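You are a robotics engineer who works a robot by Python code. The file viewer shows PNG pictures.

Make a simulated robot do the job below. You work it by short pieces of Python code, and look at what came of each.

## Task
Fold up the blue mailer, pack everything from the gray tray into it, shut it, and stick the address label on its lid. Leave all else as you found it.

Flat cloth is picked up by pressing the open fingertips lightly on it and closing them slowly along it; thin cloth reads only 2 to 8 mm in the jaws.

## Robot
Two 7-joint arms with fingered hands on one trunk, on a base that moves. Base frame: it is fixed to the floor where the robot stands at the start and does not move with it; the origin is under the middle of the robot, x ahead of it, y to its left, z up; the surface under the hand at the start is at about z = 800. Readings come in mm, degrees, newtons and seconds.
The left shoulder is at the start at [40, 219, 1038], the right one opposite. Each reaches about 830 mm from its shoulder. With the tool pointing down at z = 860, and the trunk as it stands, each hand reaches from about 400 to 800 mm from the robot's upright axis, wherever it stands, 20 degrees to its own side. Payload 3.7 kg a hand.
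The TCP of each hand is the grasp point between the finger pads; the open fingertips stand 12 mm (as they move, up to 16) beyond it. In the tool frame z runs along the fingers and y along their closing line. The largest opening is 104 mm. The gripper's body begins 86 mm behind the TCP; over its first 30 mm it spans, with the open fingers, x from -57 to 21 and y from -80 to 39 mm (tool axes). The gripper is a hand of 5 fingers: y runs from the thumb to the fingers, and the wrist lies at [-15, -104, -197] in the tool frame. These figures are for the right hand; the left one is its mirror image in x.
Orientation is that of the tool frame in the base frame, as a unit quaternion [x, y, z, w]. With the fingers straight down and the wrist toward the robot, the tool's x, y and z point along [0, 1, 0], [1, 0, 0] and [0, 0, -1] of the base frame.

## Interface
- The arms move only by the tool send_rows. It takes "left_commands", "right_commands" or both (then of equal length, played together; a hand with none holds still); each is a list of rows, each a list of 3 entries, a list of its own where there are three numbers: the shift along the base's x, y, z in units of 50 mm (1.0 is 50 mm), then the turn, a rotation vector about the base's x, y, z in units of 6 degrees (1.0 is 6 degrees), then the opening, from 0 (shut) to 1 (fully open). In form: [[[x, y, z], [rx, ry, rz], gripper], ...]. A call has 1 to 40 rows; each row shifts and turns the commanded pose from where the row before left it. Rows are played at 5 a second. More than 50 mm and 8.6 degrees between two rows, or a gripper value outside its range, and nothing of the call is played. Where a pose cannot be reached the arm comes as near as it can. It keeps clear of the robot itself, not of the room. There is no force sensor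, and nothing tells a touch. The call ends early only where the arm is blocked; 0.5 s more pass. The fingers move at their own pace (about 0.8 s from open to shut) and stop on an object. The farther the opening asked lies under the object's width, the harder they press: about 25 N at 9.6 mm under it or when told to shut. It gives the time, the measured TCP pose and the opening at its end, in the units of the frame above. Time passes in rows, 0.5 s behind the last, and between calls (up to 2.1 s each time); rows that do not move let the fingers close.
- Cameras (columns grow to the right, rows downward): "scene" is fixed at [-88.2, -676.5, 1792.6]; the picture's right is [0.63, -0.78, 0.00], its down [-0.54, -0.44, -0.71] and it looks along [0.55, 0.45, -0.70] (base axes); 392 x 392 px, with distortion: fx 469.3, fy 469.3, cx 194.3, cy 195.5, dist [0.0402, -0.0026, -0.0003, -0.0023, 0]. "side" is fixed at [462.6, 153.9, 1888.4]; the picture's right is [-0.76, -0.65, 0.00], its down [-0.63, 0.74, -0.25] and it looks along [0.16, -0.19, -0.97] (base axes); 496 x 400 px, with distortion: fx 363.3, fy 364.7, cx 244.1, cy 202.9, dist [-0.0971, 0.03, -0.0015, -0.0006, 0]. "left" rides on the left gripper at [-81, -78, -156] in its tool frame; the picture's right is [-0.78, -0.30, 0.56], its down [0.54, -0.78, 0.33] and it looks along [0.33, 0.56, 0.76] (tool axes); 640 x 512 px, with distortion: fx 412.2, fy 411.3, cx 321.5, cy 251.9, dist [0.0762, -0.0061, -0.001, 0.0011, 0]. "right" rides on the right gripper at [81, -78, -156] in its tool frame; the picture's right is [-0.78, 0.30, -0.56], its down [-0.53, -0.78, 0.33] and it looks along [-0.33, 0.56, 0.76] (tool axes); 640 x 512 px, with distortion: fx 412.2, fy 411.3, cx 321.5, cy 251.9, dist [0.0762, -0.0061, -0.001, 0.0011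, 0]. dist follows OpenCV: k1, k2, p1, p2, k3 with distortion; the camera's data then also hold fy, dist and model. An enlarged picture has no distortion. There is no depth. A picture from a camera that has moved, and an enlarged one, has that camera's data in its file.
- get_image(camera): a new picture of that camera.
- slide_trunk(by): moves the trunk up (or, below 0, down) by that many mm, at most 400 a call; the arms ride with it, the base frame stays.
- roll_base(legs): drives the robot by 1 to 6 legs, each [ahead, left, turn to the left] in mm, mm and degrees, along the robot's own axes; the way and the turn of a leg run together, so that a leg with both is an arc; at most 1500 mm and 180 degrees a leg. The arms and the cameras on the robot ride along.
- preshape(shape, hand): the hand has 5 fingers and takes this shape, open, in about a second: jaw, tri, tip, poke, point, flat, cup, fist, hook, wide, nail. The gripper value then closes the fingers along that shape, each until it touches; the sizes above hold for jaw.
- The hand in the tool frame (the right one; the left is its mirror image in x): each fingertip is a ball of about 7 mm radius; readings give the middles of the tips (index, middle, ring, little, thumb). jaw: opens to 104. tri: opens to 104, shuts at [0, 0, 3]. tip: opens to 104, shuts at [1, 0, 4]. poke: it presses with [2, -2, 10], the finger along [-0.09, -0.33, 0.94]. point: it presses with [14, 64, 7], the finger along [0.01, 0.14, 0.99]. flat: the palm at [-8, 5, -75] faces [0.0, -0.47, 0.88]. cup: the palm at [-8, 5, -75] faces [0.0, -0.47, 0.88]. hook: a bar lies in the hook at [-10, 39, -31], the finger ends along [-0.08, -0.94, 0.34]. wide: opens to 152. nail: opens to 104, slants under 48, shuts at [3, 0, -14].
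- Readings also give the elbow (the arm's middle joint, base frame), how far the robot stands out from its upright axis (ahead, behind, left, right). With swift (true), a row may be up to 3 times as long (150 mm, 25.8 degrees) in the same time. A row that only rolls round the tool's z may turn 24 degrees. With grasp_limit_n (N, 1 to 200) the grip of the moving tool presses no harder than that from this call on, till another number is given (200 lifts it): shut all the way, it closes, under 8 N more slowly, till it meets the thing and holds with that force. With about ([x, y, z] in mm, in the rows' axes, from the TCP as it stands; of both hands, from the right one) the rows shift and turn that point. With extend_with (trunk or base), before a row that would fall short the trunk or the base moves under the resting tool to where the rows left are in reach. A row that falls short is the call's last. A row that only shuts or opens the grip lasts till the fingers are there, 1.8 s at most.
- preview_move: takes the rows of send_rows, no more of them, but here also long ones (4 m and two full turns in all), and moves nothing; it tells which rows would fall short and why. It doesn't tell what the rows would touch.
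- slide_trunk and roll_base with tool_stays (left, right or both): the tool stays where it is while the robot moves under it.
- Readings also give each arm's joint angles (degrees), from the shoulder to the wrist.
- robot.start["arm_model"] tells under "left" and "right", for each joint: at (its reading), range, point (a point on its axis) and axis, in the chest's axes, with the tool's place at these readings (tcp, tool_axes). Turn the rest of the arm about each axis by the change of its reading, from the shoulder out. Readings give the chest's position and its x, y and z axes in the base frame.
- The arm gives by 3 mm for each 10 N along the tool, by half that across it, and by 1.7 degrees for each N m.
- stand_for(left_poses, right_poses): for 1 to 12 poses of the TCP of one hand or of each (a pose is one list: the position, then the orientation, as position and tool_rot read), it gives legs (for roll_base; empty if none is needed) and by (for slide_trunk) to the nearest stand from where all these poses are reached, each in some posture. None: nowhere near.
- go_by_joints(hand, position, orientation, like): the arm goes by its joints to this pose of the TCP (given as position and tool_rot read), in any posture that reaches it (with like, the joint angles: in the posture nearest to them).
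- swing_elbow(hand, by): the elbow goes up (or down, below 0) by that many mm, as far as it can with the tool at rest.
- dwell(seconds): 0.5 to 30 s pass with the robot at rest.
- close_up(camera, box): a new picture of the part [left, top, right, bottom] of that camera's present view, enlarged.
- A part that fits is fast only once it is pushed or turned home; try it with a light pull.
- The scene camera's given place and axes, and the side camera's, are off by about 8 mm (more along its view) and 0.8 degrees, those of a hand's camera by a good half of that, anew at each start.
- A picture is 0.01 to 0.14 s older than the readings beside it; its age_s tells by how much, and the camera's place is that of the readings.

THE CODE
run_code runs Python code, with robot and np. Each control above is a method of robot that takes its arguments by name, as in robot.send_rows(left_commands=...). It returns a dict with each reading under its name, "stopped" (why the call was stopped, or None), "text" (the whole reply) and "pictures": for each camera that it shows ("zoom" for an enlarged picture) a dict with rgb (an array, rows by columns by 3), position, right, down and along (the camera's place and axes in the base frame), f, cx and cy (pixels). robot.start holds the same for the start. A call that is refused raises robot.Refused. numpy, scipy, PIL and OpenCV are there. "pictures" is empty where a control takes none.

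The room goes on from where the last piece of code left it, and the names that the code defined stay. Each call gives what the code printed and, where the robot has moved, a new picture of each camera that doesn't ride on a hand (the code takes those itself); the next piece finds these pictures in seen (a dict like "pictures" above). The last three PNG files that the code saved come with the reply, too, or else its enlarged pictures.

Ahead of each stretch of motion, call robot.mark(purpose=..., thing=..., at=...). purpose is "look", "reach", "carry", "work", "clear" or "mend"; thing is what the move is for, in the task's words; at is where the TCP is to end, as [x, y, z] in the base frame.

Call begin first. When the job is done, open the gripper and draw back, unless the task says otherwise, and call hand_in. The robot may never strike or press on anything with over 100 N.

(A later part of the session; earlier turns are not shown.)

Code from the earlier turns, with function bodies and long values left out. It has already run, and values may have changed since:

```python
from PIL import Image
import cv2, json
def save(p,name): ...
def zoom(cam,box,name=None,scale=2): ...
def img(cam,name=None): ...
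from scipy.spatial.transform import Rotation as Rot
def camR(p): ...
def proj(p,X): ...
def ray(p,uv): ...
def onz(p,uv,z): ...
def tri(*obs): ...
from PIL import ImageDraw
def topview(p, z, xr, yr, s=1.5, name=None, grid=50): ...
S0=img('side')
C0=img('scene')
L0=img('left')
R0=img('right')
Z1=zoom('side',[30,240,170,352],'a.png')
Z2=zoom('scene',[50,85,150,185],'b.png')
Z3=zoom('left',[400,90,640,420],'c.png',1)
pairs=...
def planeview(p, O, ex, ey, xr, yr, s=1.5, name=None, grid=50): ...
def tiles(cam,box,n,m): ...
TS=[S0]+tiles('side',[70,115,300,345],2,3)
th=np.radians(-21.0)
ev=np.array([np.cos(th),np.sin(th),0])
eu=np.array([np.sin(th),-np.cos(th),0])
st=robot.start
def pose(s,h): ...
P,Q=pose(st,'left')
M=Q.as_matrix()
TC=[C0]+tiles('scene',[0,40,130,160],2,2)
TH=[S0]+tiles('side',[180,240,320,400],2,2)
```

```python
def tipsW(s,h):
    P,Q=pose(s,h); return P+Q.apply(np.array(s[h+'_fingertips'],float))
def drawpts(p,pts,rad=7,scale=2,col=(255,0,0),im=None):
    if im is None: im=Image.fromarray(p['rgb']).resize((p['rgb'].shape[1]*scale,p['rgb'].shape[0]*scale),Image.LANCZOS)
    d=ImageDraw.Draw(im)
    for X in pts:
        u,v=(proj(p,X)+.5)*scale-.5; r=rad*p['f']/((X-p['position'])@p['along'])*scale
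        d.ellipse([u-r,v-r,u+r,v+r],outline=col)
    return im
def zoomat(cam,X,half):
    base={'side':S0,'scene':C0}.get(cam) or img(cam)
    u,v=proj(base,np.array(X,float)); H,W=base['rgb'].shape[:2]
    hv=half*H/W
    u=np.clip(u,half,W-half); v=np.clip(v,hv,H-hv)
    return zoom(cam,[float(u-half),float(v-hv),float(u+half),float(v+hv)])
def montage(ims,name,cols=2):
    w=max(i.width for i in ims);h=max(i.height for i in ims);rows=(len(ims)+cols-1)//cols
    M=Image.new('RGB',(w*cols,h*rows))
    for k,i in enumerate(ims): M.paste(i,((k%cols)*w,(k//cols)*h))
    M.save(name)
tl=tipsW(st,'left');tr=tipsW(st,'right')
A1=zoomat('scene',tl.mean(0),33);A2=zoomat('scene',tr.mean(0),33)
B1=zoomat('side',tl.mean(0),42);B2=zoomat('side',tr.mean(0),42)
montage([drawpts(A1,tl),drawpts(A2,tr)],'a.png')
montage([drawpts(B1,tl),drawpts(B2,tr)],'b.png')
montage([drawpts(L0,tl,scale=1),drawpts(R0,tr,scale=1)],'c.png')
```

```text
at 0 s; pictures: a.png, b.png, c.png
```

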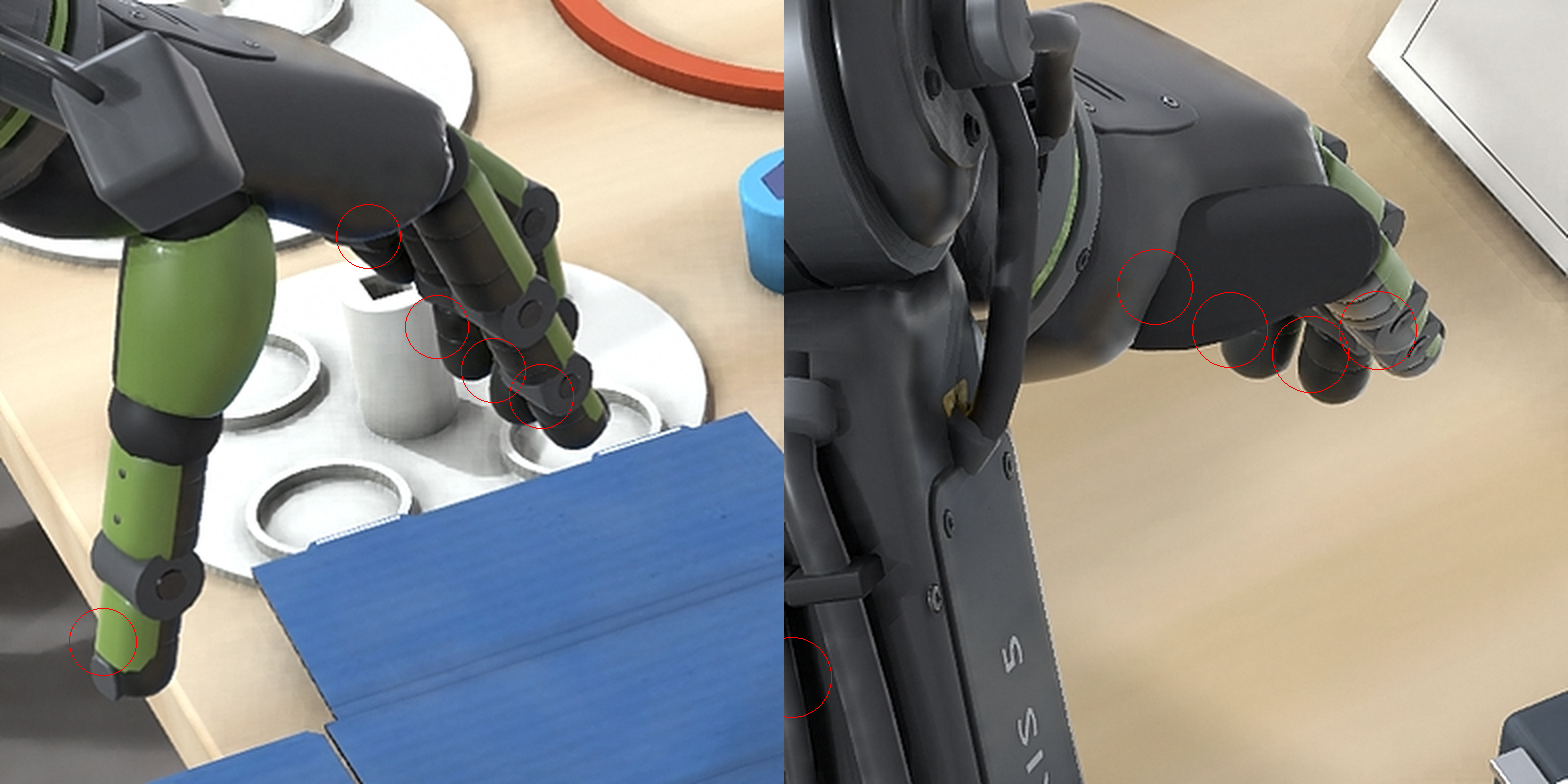

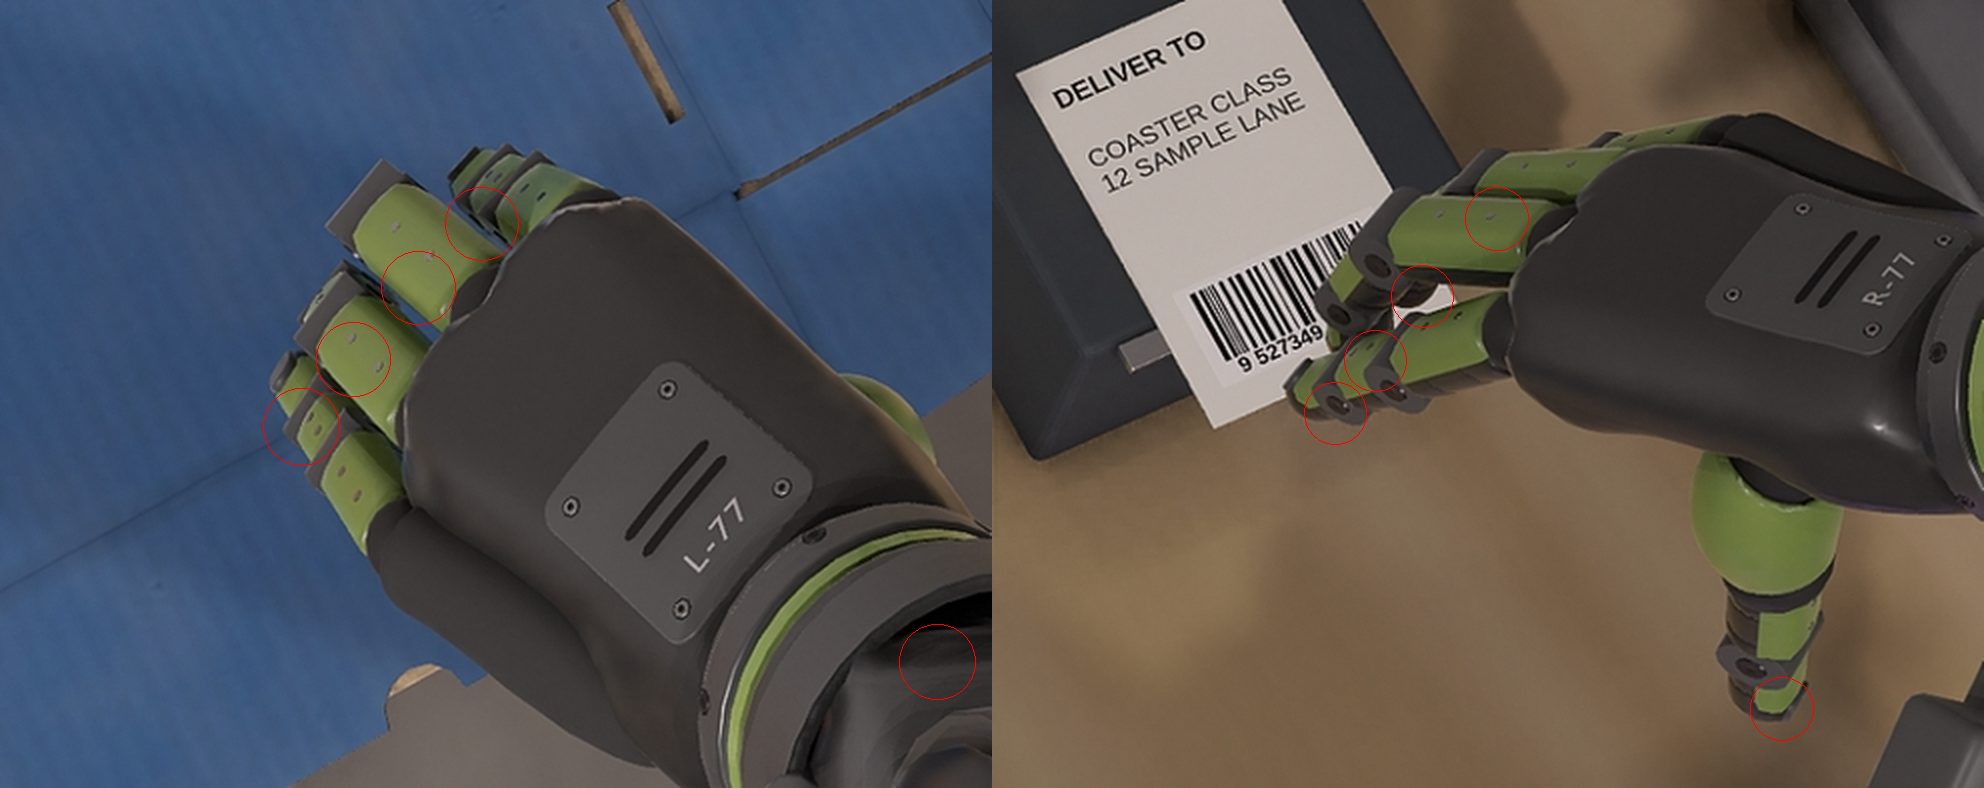

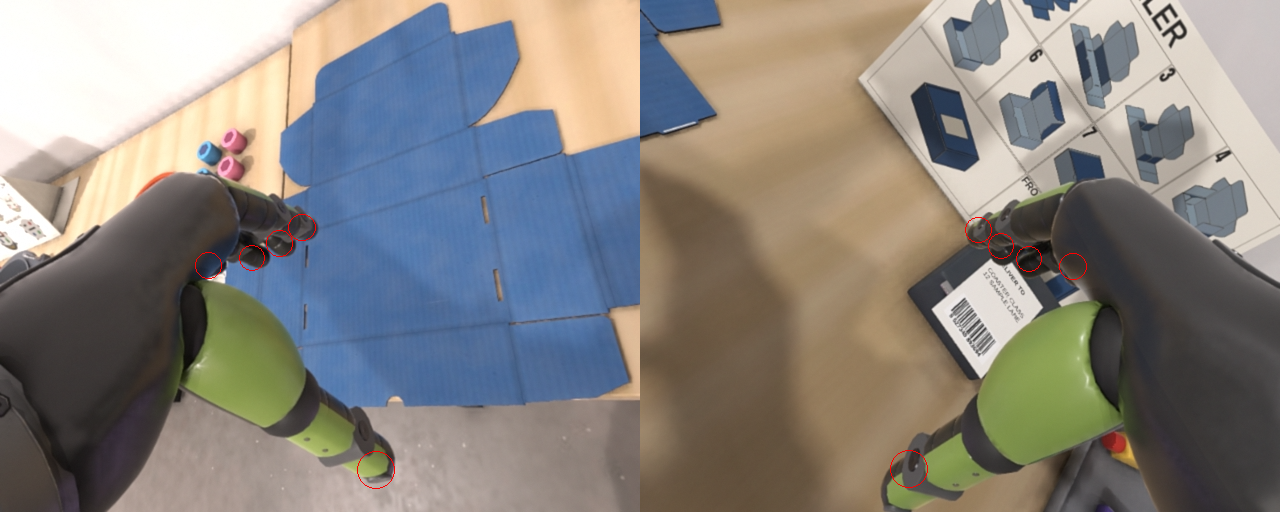

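```python
La=zoom('left',[220,190,340,286]);Lb=zoom('left',[320,410,440,506])
Ra=zoom('right',[310,195,430,291]);Rb=zoom('right',[210,415,330,511])
montage([drawpts(La,tl,scale=1),drawpts(Lb,tl,scale=1),drawpts(Ra,tr,scale=1),drawpts(Rb,tr,scale=1)],'a.png')
Rc=zoom('right',[0,0,200,160]);Rd=zoom('right',[200,0,420,176]);Re=zoom('right',[255,255,415,383])
Sc=zoom('side',[215,170,300,238]);Sd=zoom('side',[205,70,305,150]);Se=zoom('side',[290,85,370,150])
montage([Image.fromarray(p['rgb']) for p in (Rc,Rd,Re,Sc,Sd,Se)],'b.png',3)
```

```text
at 0 s; pictures: a.png, b.png
```

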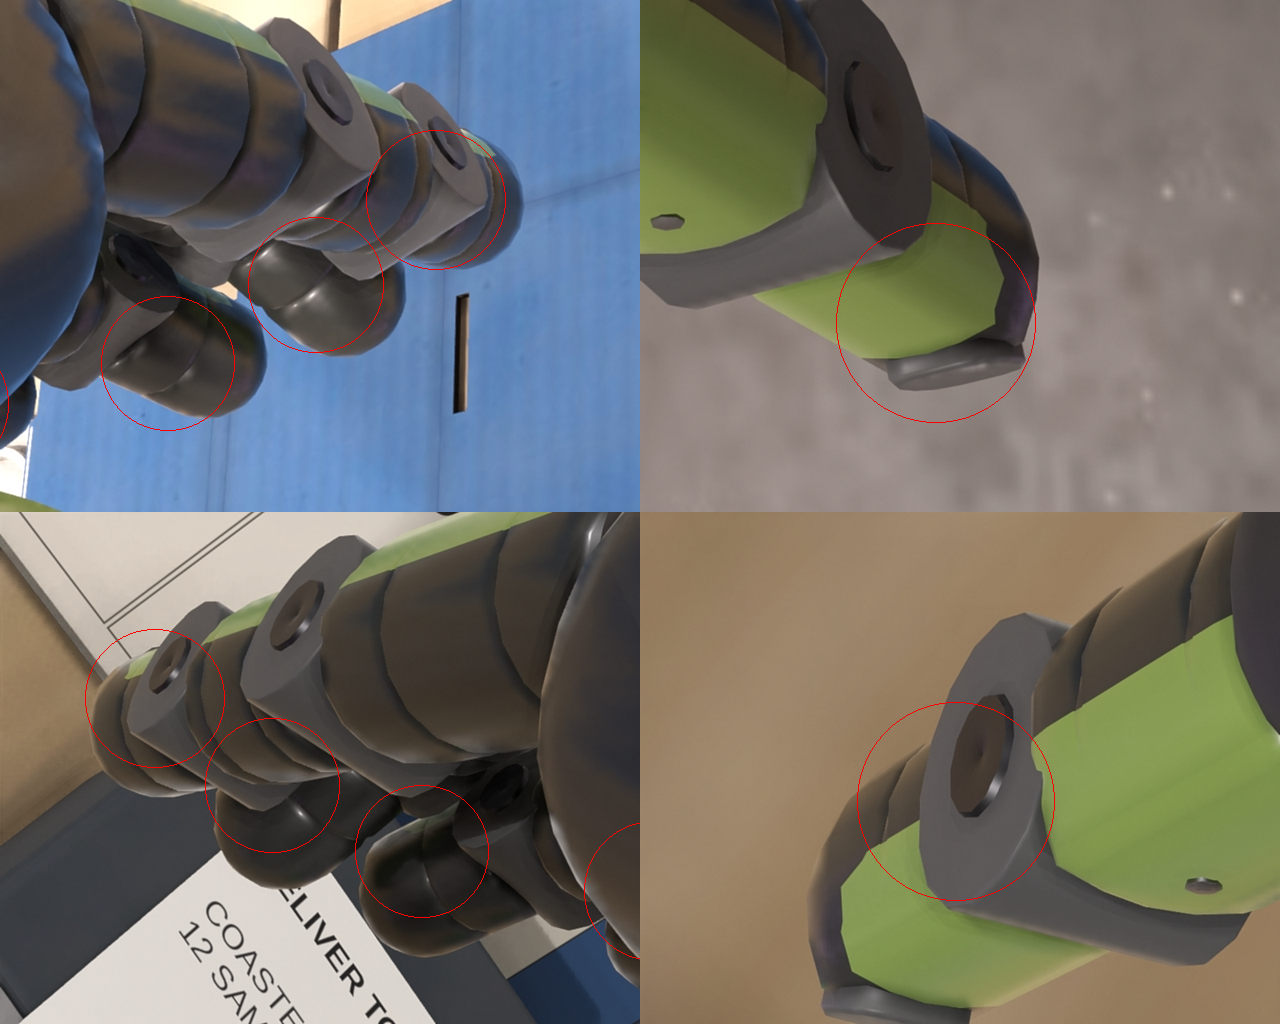

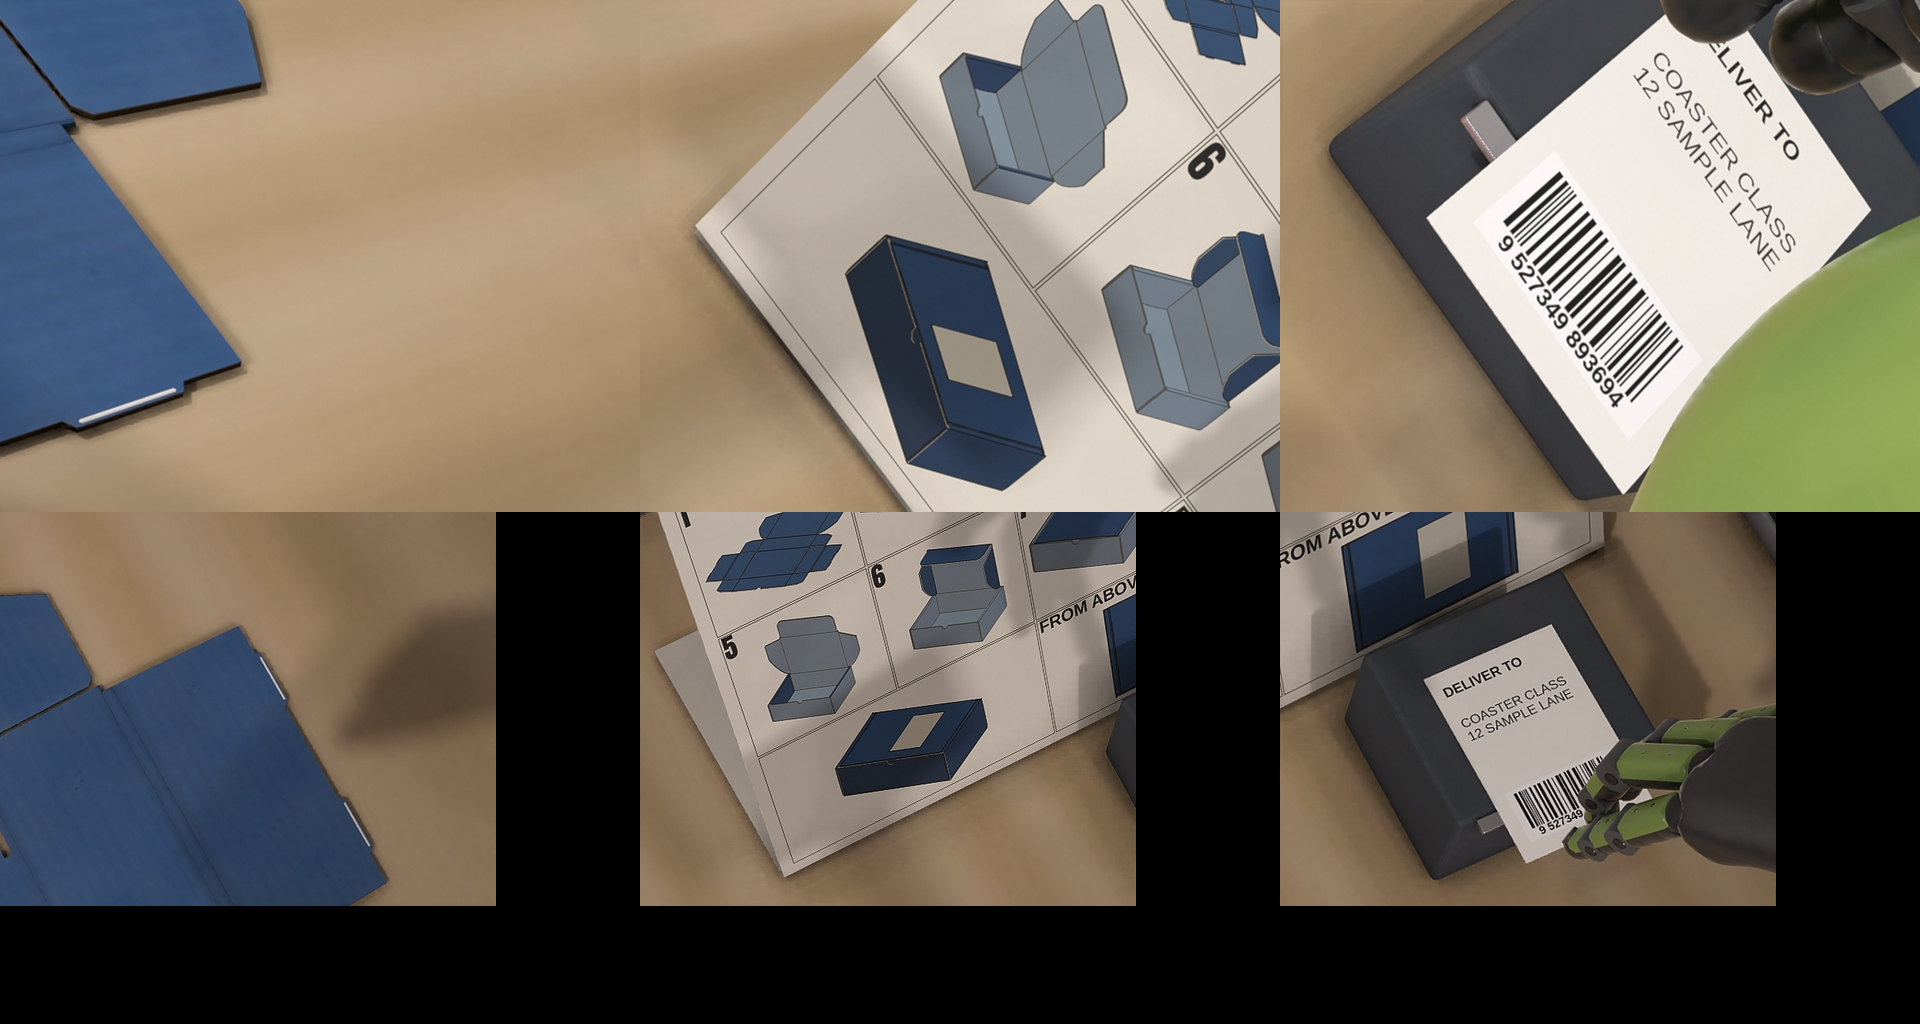

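```python
O0=np.array([673,188,802.])
feat=[(-288.5,77),(-288.5,-80),(-207,85),(-207,-88),(-123,44),(-123,-46),(126.5,44),(126.5,-46),(292.5,77),(292.5,-81),(210.5,84),(210.5,-88),(-186,297),(191,296),(-118,326),(123,326),(-119,164),(123,163),(-206,143),(210,143),(-206,-145),(210,-145),(1,-155),(-127,86),(130,85),(-127,-89),(130,-89),(-105,393),(110,393)]
OBS=[]  # (cam, pic, uv, key or known point, sigma_mm)
def patch(p,X,half=22,s=3):
    return np.array(planeview(p,X,eu,ev,[-half,half],[-half,half],s,None,0))
def blue(a):
    a=a.astype(float); b=(a[...,2]-a[...,0])/(a.sum(-1)+30)
    return b.astype(np.float32)
ims=[]
for k,(u,v) in enumerate(feat):
    X=O0+u*eu+v*ev
    ps=zoomat('side',X,42); T=blue(patch(ps,X,20))
    ob=[('side',ps,proj(ps,X))]
    for cam,base,half in (('scene',C0,33),('left',L0,60),('right',R0,60)):
        uv=proj(base,X); H,W=base['rgb'].shape[:2]
        if not(8<uv[0]<W-8 and 8<uv[1]<H-8): continue
        p=zoomat(cam,X,half); I=blue(patch(p,X,40))
        r=cv2.matchTemplate(I,T,cv2.TM_CCOEFF_NORMED); _,mx,_,loc=cv2.minMaxLoc(r)
        du=(loc[0]-60)/3; dv=-(loc[1]-60)/3
        print(k,(u,v),cam,round(mx,2),round(du,1),round(dv,1))
        if mx>0.85: ob.append((cam,p,proj(p,X+du*eu+dv*ev)))
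    if len(ob)>1:
        for cam,p,uv in ob: OBS.append((cam,p,uv,'f%d'%k,0.7))
Cd=zoom('scene',[245,175,315,245]);Ce=zoom('scene',[250,235,325,310])
montage([Image.fromarray(p['rgb']).resize((784,784),Image.LANCZOS) for p in (Cd,Ce)],'a.png',2)
```

```text
0 (-288.5, 77) scene 0.98 1.3 1.7
0 (-288.5, 77) left 0.55 8.7 -20.0
1 (-288.5, -80) scene 0.97 2.0 0.7
1 (-288.5, -80) left 0.53 9.0 9.3
2 (-207, 85) scene 0.99 1.7 1.3
2 (-207, 85) left 0.18 20.0 -8.0
3 (-207, -88) scene 0.99 2.3 0.0
3 (-207, -88) left 0.56 8.0 -17.0
4 (-123, 44) scene 0.82 2.0 0.7
4 (-123, 44) left 0.98 -2.7 -7.3
5 (-123, -46) scene 0.91 2.7 0.3
5 (-123, -46) left 0.99 -3.3 -6.3
6 (126.5, 44) scene 0.2 -13.0 4.0
6 (126.5, 44) left 0.99 -5.7 -8.0
7 (126.5, -46) scene 0.95 3.0 -0.7
7 (126.5, -46) left 0.98 -6.0 -7.0
8 (292.5, 77) scene 0.48 14.3 16.0
8 (292.5, 77) right 0.99 -0.3 -6.3
9 (292.5, -81) scene 0.99 3.0 -2.0
10 (210.5, 84) scene 0.16 -20.0 -20.0
10 (210.5, 84) left 0.99 -6.3 -9.0
10 (210.5, 84) right 0.89 0.0 -5.0
11 (210.5, -88) scene 0.99 3.3 -1.7
11 (210.5, -88) left 0.99 -7.0 -7.0
12 (-186, 297) scene 0.98 1.3 3.0
12 (-186, 297) left 0.98 1.3 -12.7
13 (191, 296) scene 0.99 2.3 1.3
13 (191, 296) left 1.0 -5.7 -13.0
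14 (-118, 326) scene 1.0 1.3 3.0
14 (-118, 326) left 1.0 0.0 -13.7
15 (123, 326) scene 0.99 2.7 1.7
15 (123, 326) left 1.0 -4.0 -14.0
16 (-119, 164) scene 0.99 2.0 1.3
16 (-119, 164) left 0.99 -1.3 -10.0
17 (123, 163) scene 0.98 3.3 0.3
17 (123, 163) left 0.99 -5.3 -10.3
18 (-206, 143) scene 1.0 1.0 2.0
18 (-206, 143) left 0.54 -20.0 -3.7
19 (210, 143) scene 0.49 2.0 9.3
19 (210, 143) left 1.0 -6.3 -10.0
19 (210, 143) right 0.99 0.0 -4.3
20 (-206, -145) scene 0.99 2.7 -0.3
20 (-206, -145) left 0.58 17.3 20.0
21 (210, -145) scene 0.97 3.0 -2.3
22 (1, -155) scene 0.75 2.7 -1.0
22 (1, -155) left 0.76 -6.0 -5.3
23 (-127, 86) scene 0.95 2.3 0.7
23 (-127, 86) left 0.2 15.7 0.7
24 (130, 85) scene 0.23 20.0 -20.0
24 (130, 85) left 0.96 -5.7 -8.7
25 (-127, -89) scene 0.96 2.7 -0.3
25 (-127, -89) left 0.41 20.0 -2.0
26 (130, -89) scene 0.45 4.7 -1.7
26 (130, -89) left 0.47 -6.0 -6.7
27 (-105, 393) scene 1.0 0.7 3.7
27 (-105, 393) left 1.0 0.0 -15.3
28 (110, 393) scene 1.0 2.0 3.0
at 0 s; pictures: a.png
```

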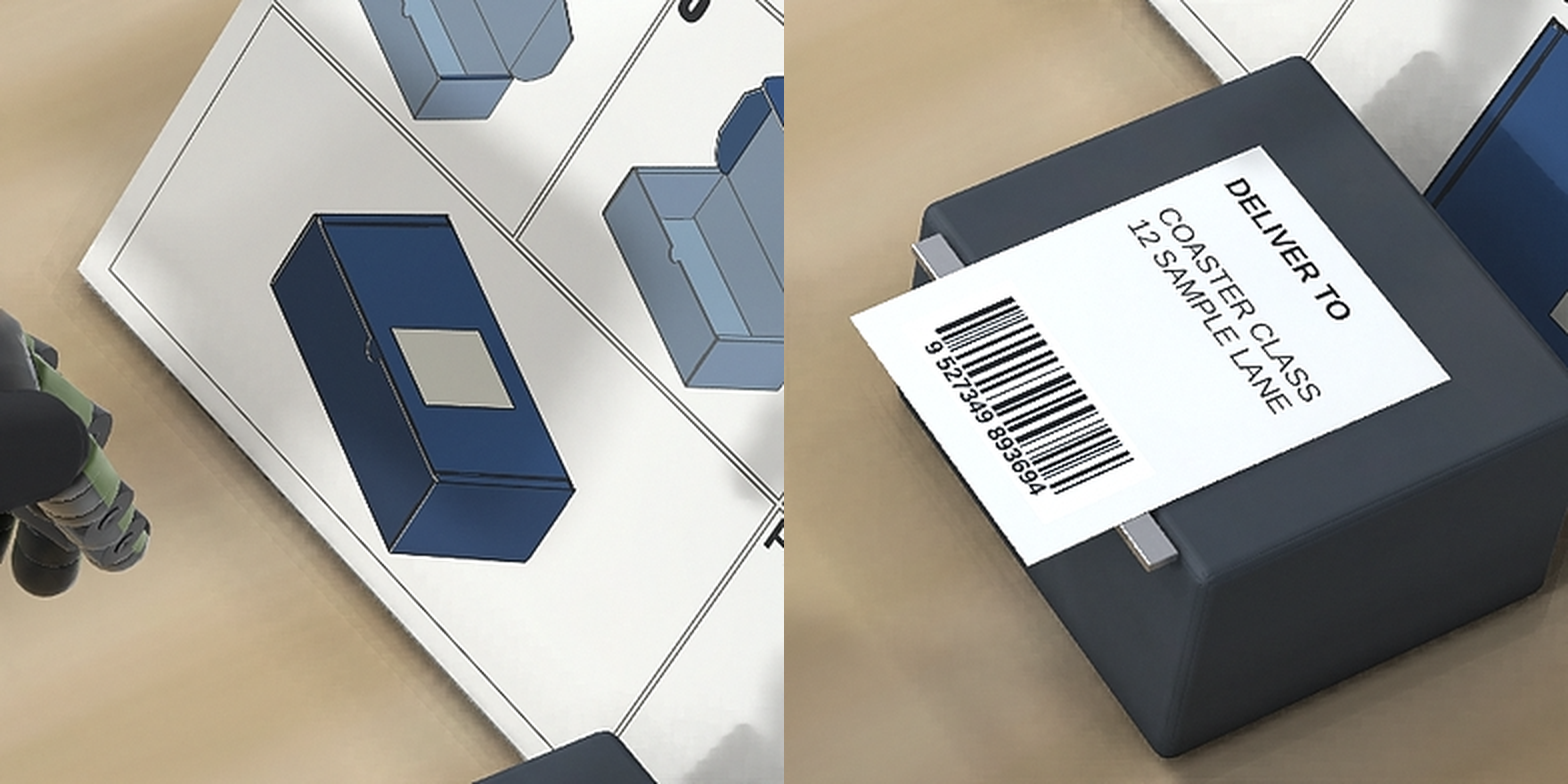

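```python
from scipy.optimize import least_squares
h=lambda u,v,ox=0,oy=0:np.array([(u-ox)/2-.25,(v-oy)/2-.25])
a=lambda u,v:np.array([u,v],float)
OBS+=[('scene',A1,h(573,416),tl[0],1.2),('scene',A1,h(467,348),tl[2],1.2),('scene',A1,h(136,663),tl[4],1.2),
('scene',A2,h(1258,342,784),tr[1],1.2),('scene',A2,h(1334,368,784),tr[2],1.2),('scene',A2,h(1410,343,784),tr[3],1.2),
('side',B1,h(484,186),tl[0],1.8),('side',B1,h(306,388),tl[3],1.8),('side',B2,h(1316,388,992),tr[0],1.5),('side',B2,h(1774,690,992),tr[4],1.5),
('left',La,a(454,199),tl[0],1),('left',La,a(337,288),tl[1],1),('left',La,a(200,349),tl[2],1),('left',Lb,a(300,268),tl[4],1.5),
('right',Ra,a(160,215),tr[0],1),('right',Ra,a(282,309),tr[1],1),('right',Ra,a(427,376),tr[2],1),('right',Rb,a(268,410),tr[4],1.5),
('right',Rd,a(81,232),'b1',.7),('side',Sd,a(155,351),'b1',.7),('scene',Cd,h(109,269),'b1',.7),
('right',Rd,a(393,289),'b2',.7),('side',Sd,a(258,177),'b2',.7),('scene',Cd,h(517,237),'b2',.7),
('right',Rd,a(237,77),'b3',.7),('side',Sd,a(119,245),'b3',.7),('scene',Cd,h(274,6),'b3',.7),
('right',Re,a(147,218),'lFL',.7),('side',Se,a(246,351),'lFL',.7),('scene',Ce,h(850,317,784),'lFL',.7),
('right',Re,a(591,210),'lBR',.7),('side',Se,a(272,112),'lBR',.7),('scene',Ce,h(1451,379,784),'lBR',.7),
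('right',Re,a(343,494),'lFR',.7),('scene',Ce,h(1027,566,784),'lFR',.7),
('side',Se,a(144,168),'lBL',.7),('scene',Ce,h(1260,145,784),'lBL',.7)]
CAMS=['side','scene','left','right']
CAL={c:np.zeros(6) for c in CAMS}
def corr(p,cam,d=None):
    # correction in the camera's own frame: shift (mm), turn (deg)
    d=CAL[cam] if d is None else d
    q=dict(p); R=camR(p).T
    q['position']=np.array(p['position'],float)+R@d[:3]
    R2=R@Rot.from_rotvec(np.radians(d[3:])).as_matrix()
    q['right'],q['down'],q['along']=R2.T; q['raw']=p; q['cam']=cam
    return q
def solve_cal(OBS):
    keys=sorted({o[3] for o in OBS if isinstance(o[3],str)})
    X0=[tri(*[(corr(o[1],o[0]),o[2]) for o in OBS if isinstance(o[3],str) and o[3]==k])[0] for k in keys]
    loc=[]
    for cam,p,uv,k,s in OBS:
        o,v=ray(p,uv); R=camR(p).T; loc.append((o,R,R.T@v))
    def res(x):
        r=[]; D={c:x[6*i:6*i+6] for i,c in enumerate(CAMS)}; Rm={c:Rot.from_rotvec(np.radians(D[c][3:])).as_matrix() for c in CAMS}
        Xs=x[25:].reshape(-1,3)
        for (cam,p,uv,k,s),(o,R,vc) in zip(OBS,loc):
            X=Xs[keys.index(k)] if isinstance(k,str) else k
            c=Rm[cam].T@(R.T@(X-o)-D[cam][:3])
            r+=list((c[:2]-vc[:2]/vc[2]*c[2])/s)
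        for c in CAMS:
            f=1 if c in('side','scene') else .6
            r+=list(D[c][:3]/(np.array([6,6,9])*f))+list(D[c][3:]/(.6*f))
        for i,k in enumerate(keys):
            if k[0]=='f': r.append((Xs[i,2]-x[24])/1.0)
        r.append((x[24]-802)/4)
        return np.array(r)
    x0=np.concatenate([np.concatenate([CAL[c] for c in CAMS]),[802],np.ravel(X0)])
    s=least_squares(res,x0,loss='soft_l1',f_scale=2)
    for i,c in enumerate(CAMS): CAL[c]=s.x[6*i:6*i+6]; print(c,CAL[c].round(2))
    print('z',s.x[24],'rms',np.sqrt(np.mean(s.fun**2)))
    return dict(zip(keys,s.x[25:].reshape(-1,3))),s
PTS,s=solve_cal(OBS)
for k,v in PTS.items(): print(k,v.round(1), feat[int(k[1:])] if k[0]=='f' else '')
for i,o in enumerate(OBS):
    if not isinstance(o[3],str): print(o[0],(s.fun[2*i:2*i+2]*o[4]).round(1))
```

```text
side [  2.35   2.14 -10.35  -0.22  -0.15   0.17]
scene [ 0.72 -4.34 -2.88 -0.09 -0.33  0.2 ]
left [-0.52  1.59 -8.82  0.33 -0.24 -0.2 ]
right [ 1.47 -1.88  4.56  0.47 -0.42 -0.44]
z 801.5856339342149 rms 0.3533522640776544
b1 [ 786.5 -189.   811.5] 
b2 [ 791.2 -298.   886.8] 
b3 [ 827.6 -205.3  886.3] 
f0 [848.2 439.3 801.6] (-288.5, 77)
f1 [700.3 496.6 801.6] (-288.5, -80)
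f10 [672.8 -33.4 801.3] (210.5, 84)
f11 [510.7  29.4 801.5] (210.5, -88)
f12 [1017.7  262.3  801.4] (-186, 297)
f13 [878.9 -91.7 801.7] (191, 296)
f14 [1020.1  187.9  801.5] (-118, 326)
f15 [931.8 -38.9 801.5] (123, 326)
f16 [867.9 247.8 801.5] (-119, 164)
f17 [778.9  20.5 801.2] (123, 163)
f18 [880.1 337.5 801.8] (-206, 143)
f19 [728.3 -54.  801.7] (210, 143)
f2 [825.9 359.5 801.6] (-207, 85)
f20 [608.8 442.4 801.6] (-206, -145)
f21 [457.1  50.8 801.7] (210, -145)
f23 [797.5 283.8 801.5] (-127, 86)
f24 [702.9  42.3 801.7] (130, 85)
f25 [632.7 347.5 801.6] (-127, -89)
f27 [1078.2  151.4  801.7] (-105, 393)
f28 [999.7 -51.  801.6] (110, 393)
f3 [662.9 422.6 801.6] (-207, -88)
f4 [756.6 295.2 801.6] (-123, 44)
f5 [671.9 328.  801.5] (-123, -46)
f6 [665.6  60.4 801.7] (126.5, 44)
f7 [580.9  93.1 801.6] (126.5, -46)
f8 [ 636.2 -107.5  801.7] (292.5, 77)
f9 [487.5 -50.1 801.7] (292.5, -81)
lBL [ 647.  -398.4  875.1] 
lBR [ 614.8 -467.7  875. ] 
lFL [ 543.8 -350.3  874.1] 
lFR [ 511.3 -419.1  874.1] 
scene [-0.5 -0.3]
scene [-0.2 -0.5]
scene [-0.2 -0.1]
scene [0.  0.1]
scene [ 0.9 -0.3]
scene [-0.7  0. ]
side [0.7 0.4]
side [ 0.8 -0.1]
side [1.5 0.8]
side [-1.8 -1.6]
left [0.1 0.4]
left [ 0.2 -0.5]
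left [-0.4  1.1]
left [-0.4 -0.8]
right [-0.1  0.6]
right [-0.3  0.2]
right [0.4 0.3]
right [ 1.6 -2.6]
at 0 s; pictures: none, as the robot has not moved
```

```python
def cimg(cam): return corr(img(cam),cam)
def czoom(cam,box): return corr(zoom(cam,box),cam)
def czat(cam,X,half): return corr(zoomat(cam,X,half),cam)
d=PTS['f9']+PTS['f8']-PTS['f0']-PTS['f1']
th=np.arctan2(-d[0],-d[1])*-1
eu=np.array([d[0],d[1],0]);eu/=np.linalg.norm(eu); ev=np.cross([0,0,1],eu); th=np.arctan2(ev[1],ev[0]); print(np.degrees(th),eu,ev)
OT=(PTS['f4']+PTS['f5']+PTS['f6']+PTS['f7'])/4; OT[2]=800; print(OT)
RT=np.array([eu,ev,[0,0,1]]).T
def W(p): return OT+np.asarray(p,float)@RT.T
def T(p): return (np.asarray(p,float)-OT)@RT
TS=[corr(S0,'side')]+[corr(p,'side') for p in tiles('side',[70,115,300,345],3,4)]
planeview(TS,W([0,0,2]),eu,ev,[-20,310],[-175,175],4,'a.png',10);
planeview(TS,W([0,0,2]),eu,ev,[-340,20],[80,410],4,'b.png',10);
for k,(a_,b_) in pairs.items():
    X,e=tri((corr(Z1,'side'),np.array(a_)/2-.25),(corr(Z2,'scene'),np.array(b_)/2-.25)); print(k,T(X).round(1),np.round(e,1))
print('pink base',T(onz(corr(Z2,'scene'),h(654,236),780)))
print('robot',T([0,0,800]))
for k in PTS:
    if k[0]!='f': print(k,T(PTS[k]).round(1))
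```

```text
-21.23358646033397 [-0.36217103 -0.93211166  0.        ] [ 0.93211166 -0.36217103  0.        ]
[668.77520784 194.17877799 800.        ]
Lwing far corner [-293.3   79.1    1.6] [0. 0.]
Lwing near corner [-293.3  -80.1    1.1] [0. 0.]
floor LF [-130.8  -88.6    0.8] [0.6 0.6]
floor LB [-130.8   87.     0.4] [0.9 0.9]
disc hub top [-370.6   -3.6   32.5] [0.5 0.5]
ring [-329.1  -44.4  -11.8] [0.4 0.4]
pink top [-318.3  141.3   11.4] [0.1 0.1]
blue top [-390.   142.    11.8] [0. 0.]
ear [-208.4  -91.7    1.7] [2.5 2.5]
pink base [-301.21400308  131.90065127  -20.        ]
robot [ 423.20730927 -553.04724014    0.        ]
b1 [314.5 248.5  11.5]
b2 [414.5 292.3  86.8]
b3 [314.8 292.7  86.3]
lBL [560.3 194.4  75.1]
lBR [636.5 189.4  75. ]
lFL [552.8  80.7  74.1]
lFR [628.7  75.3  74.1]
at 0 s; pictures: a.png, b.png
```

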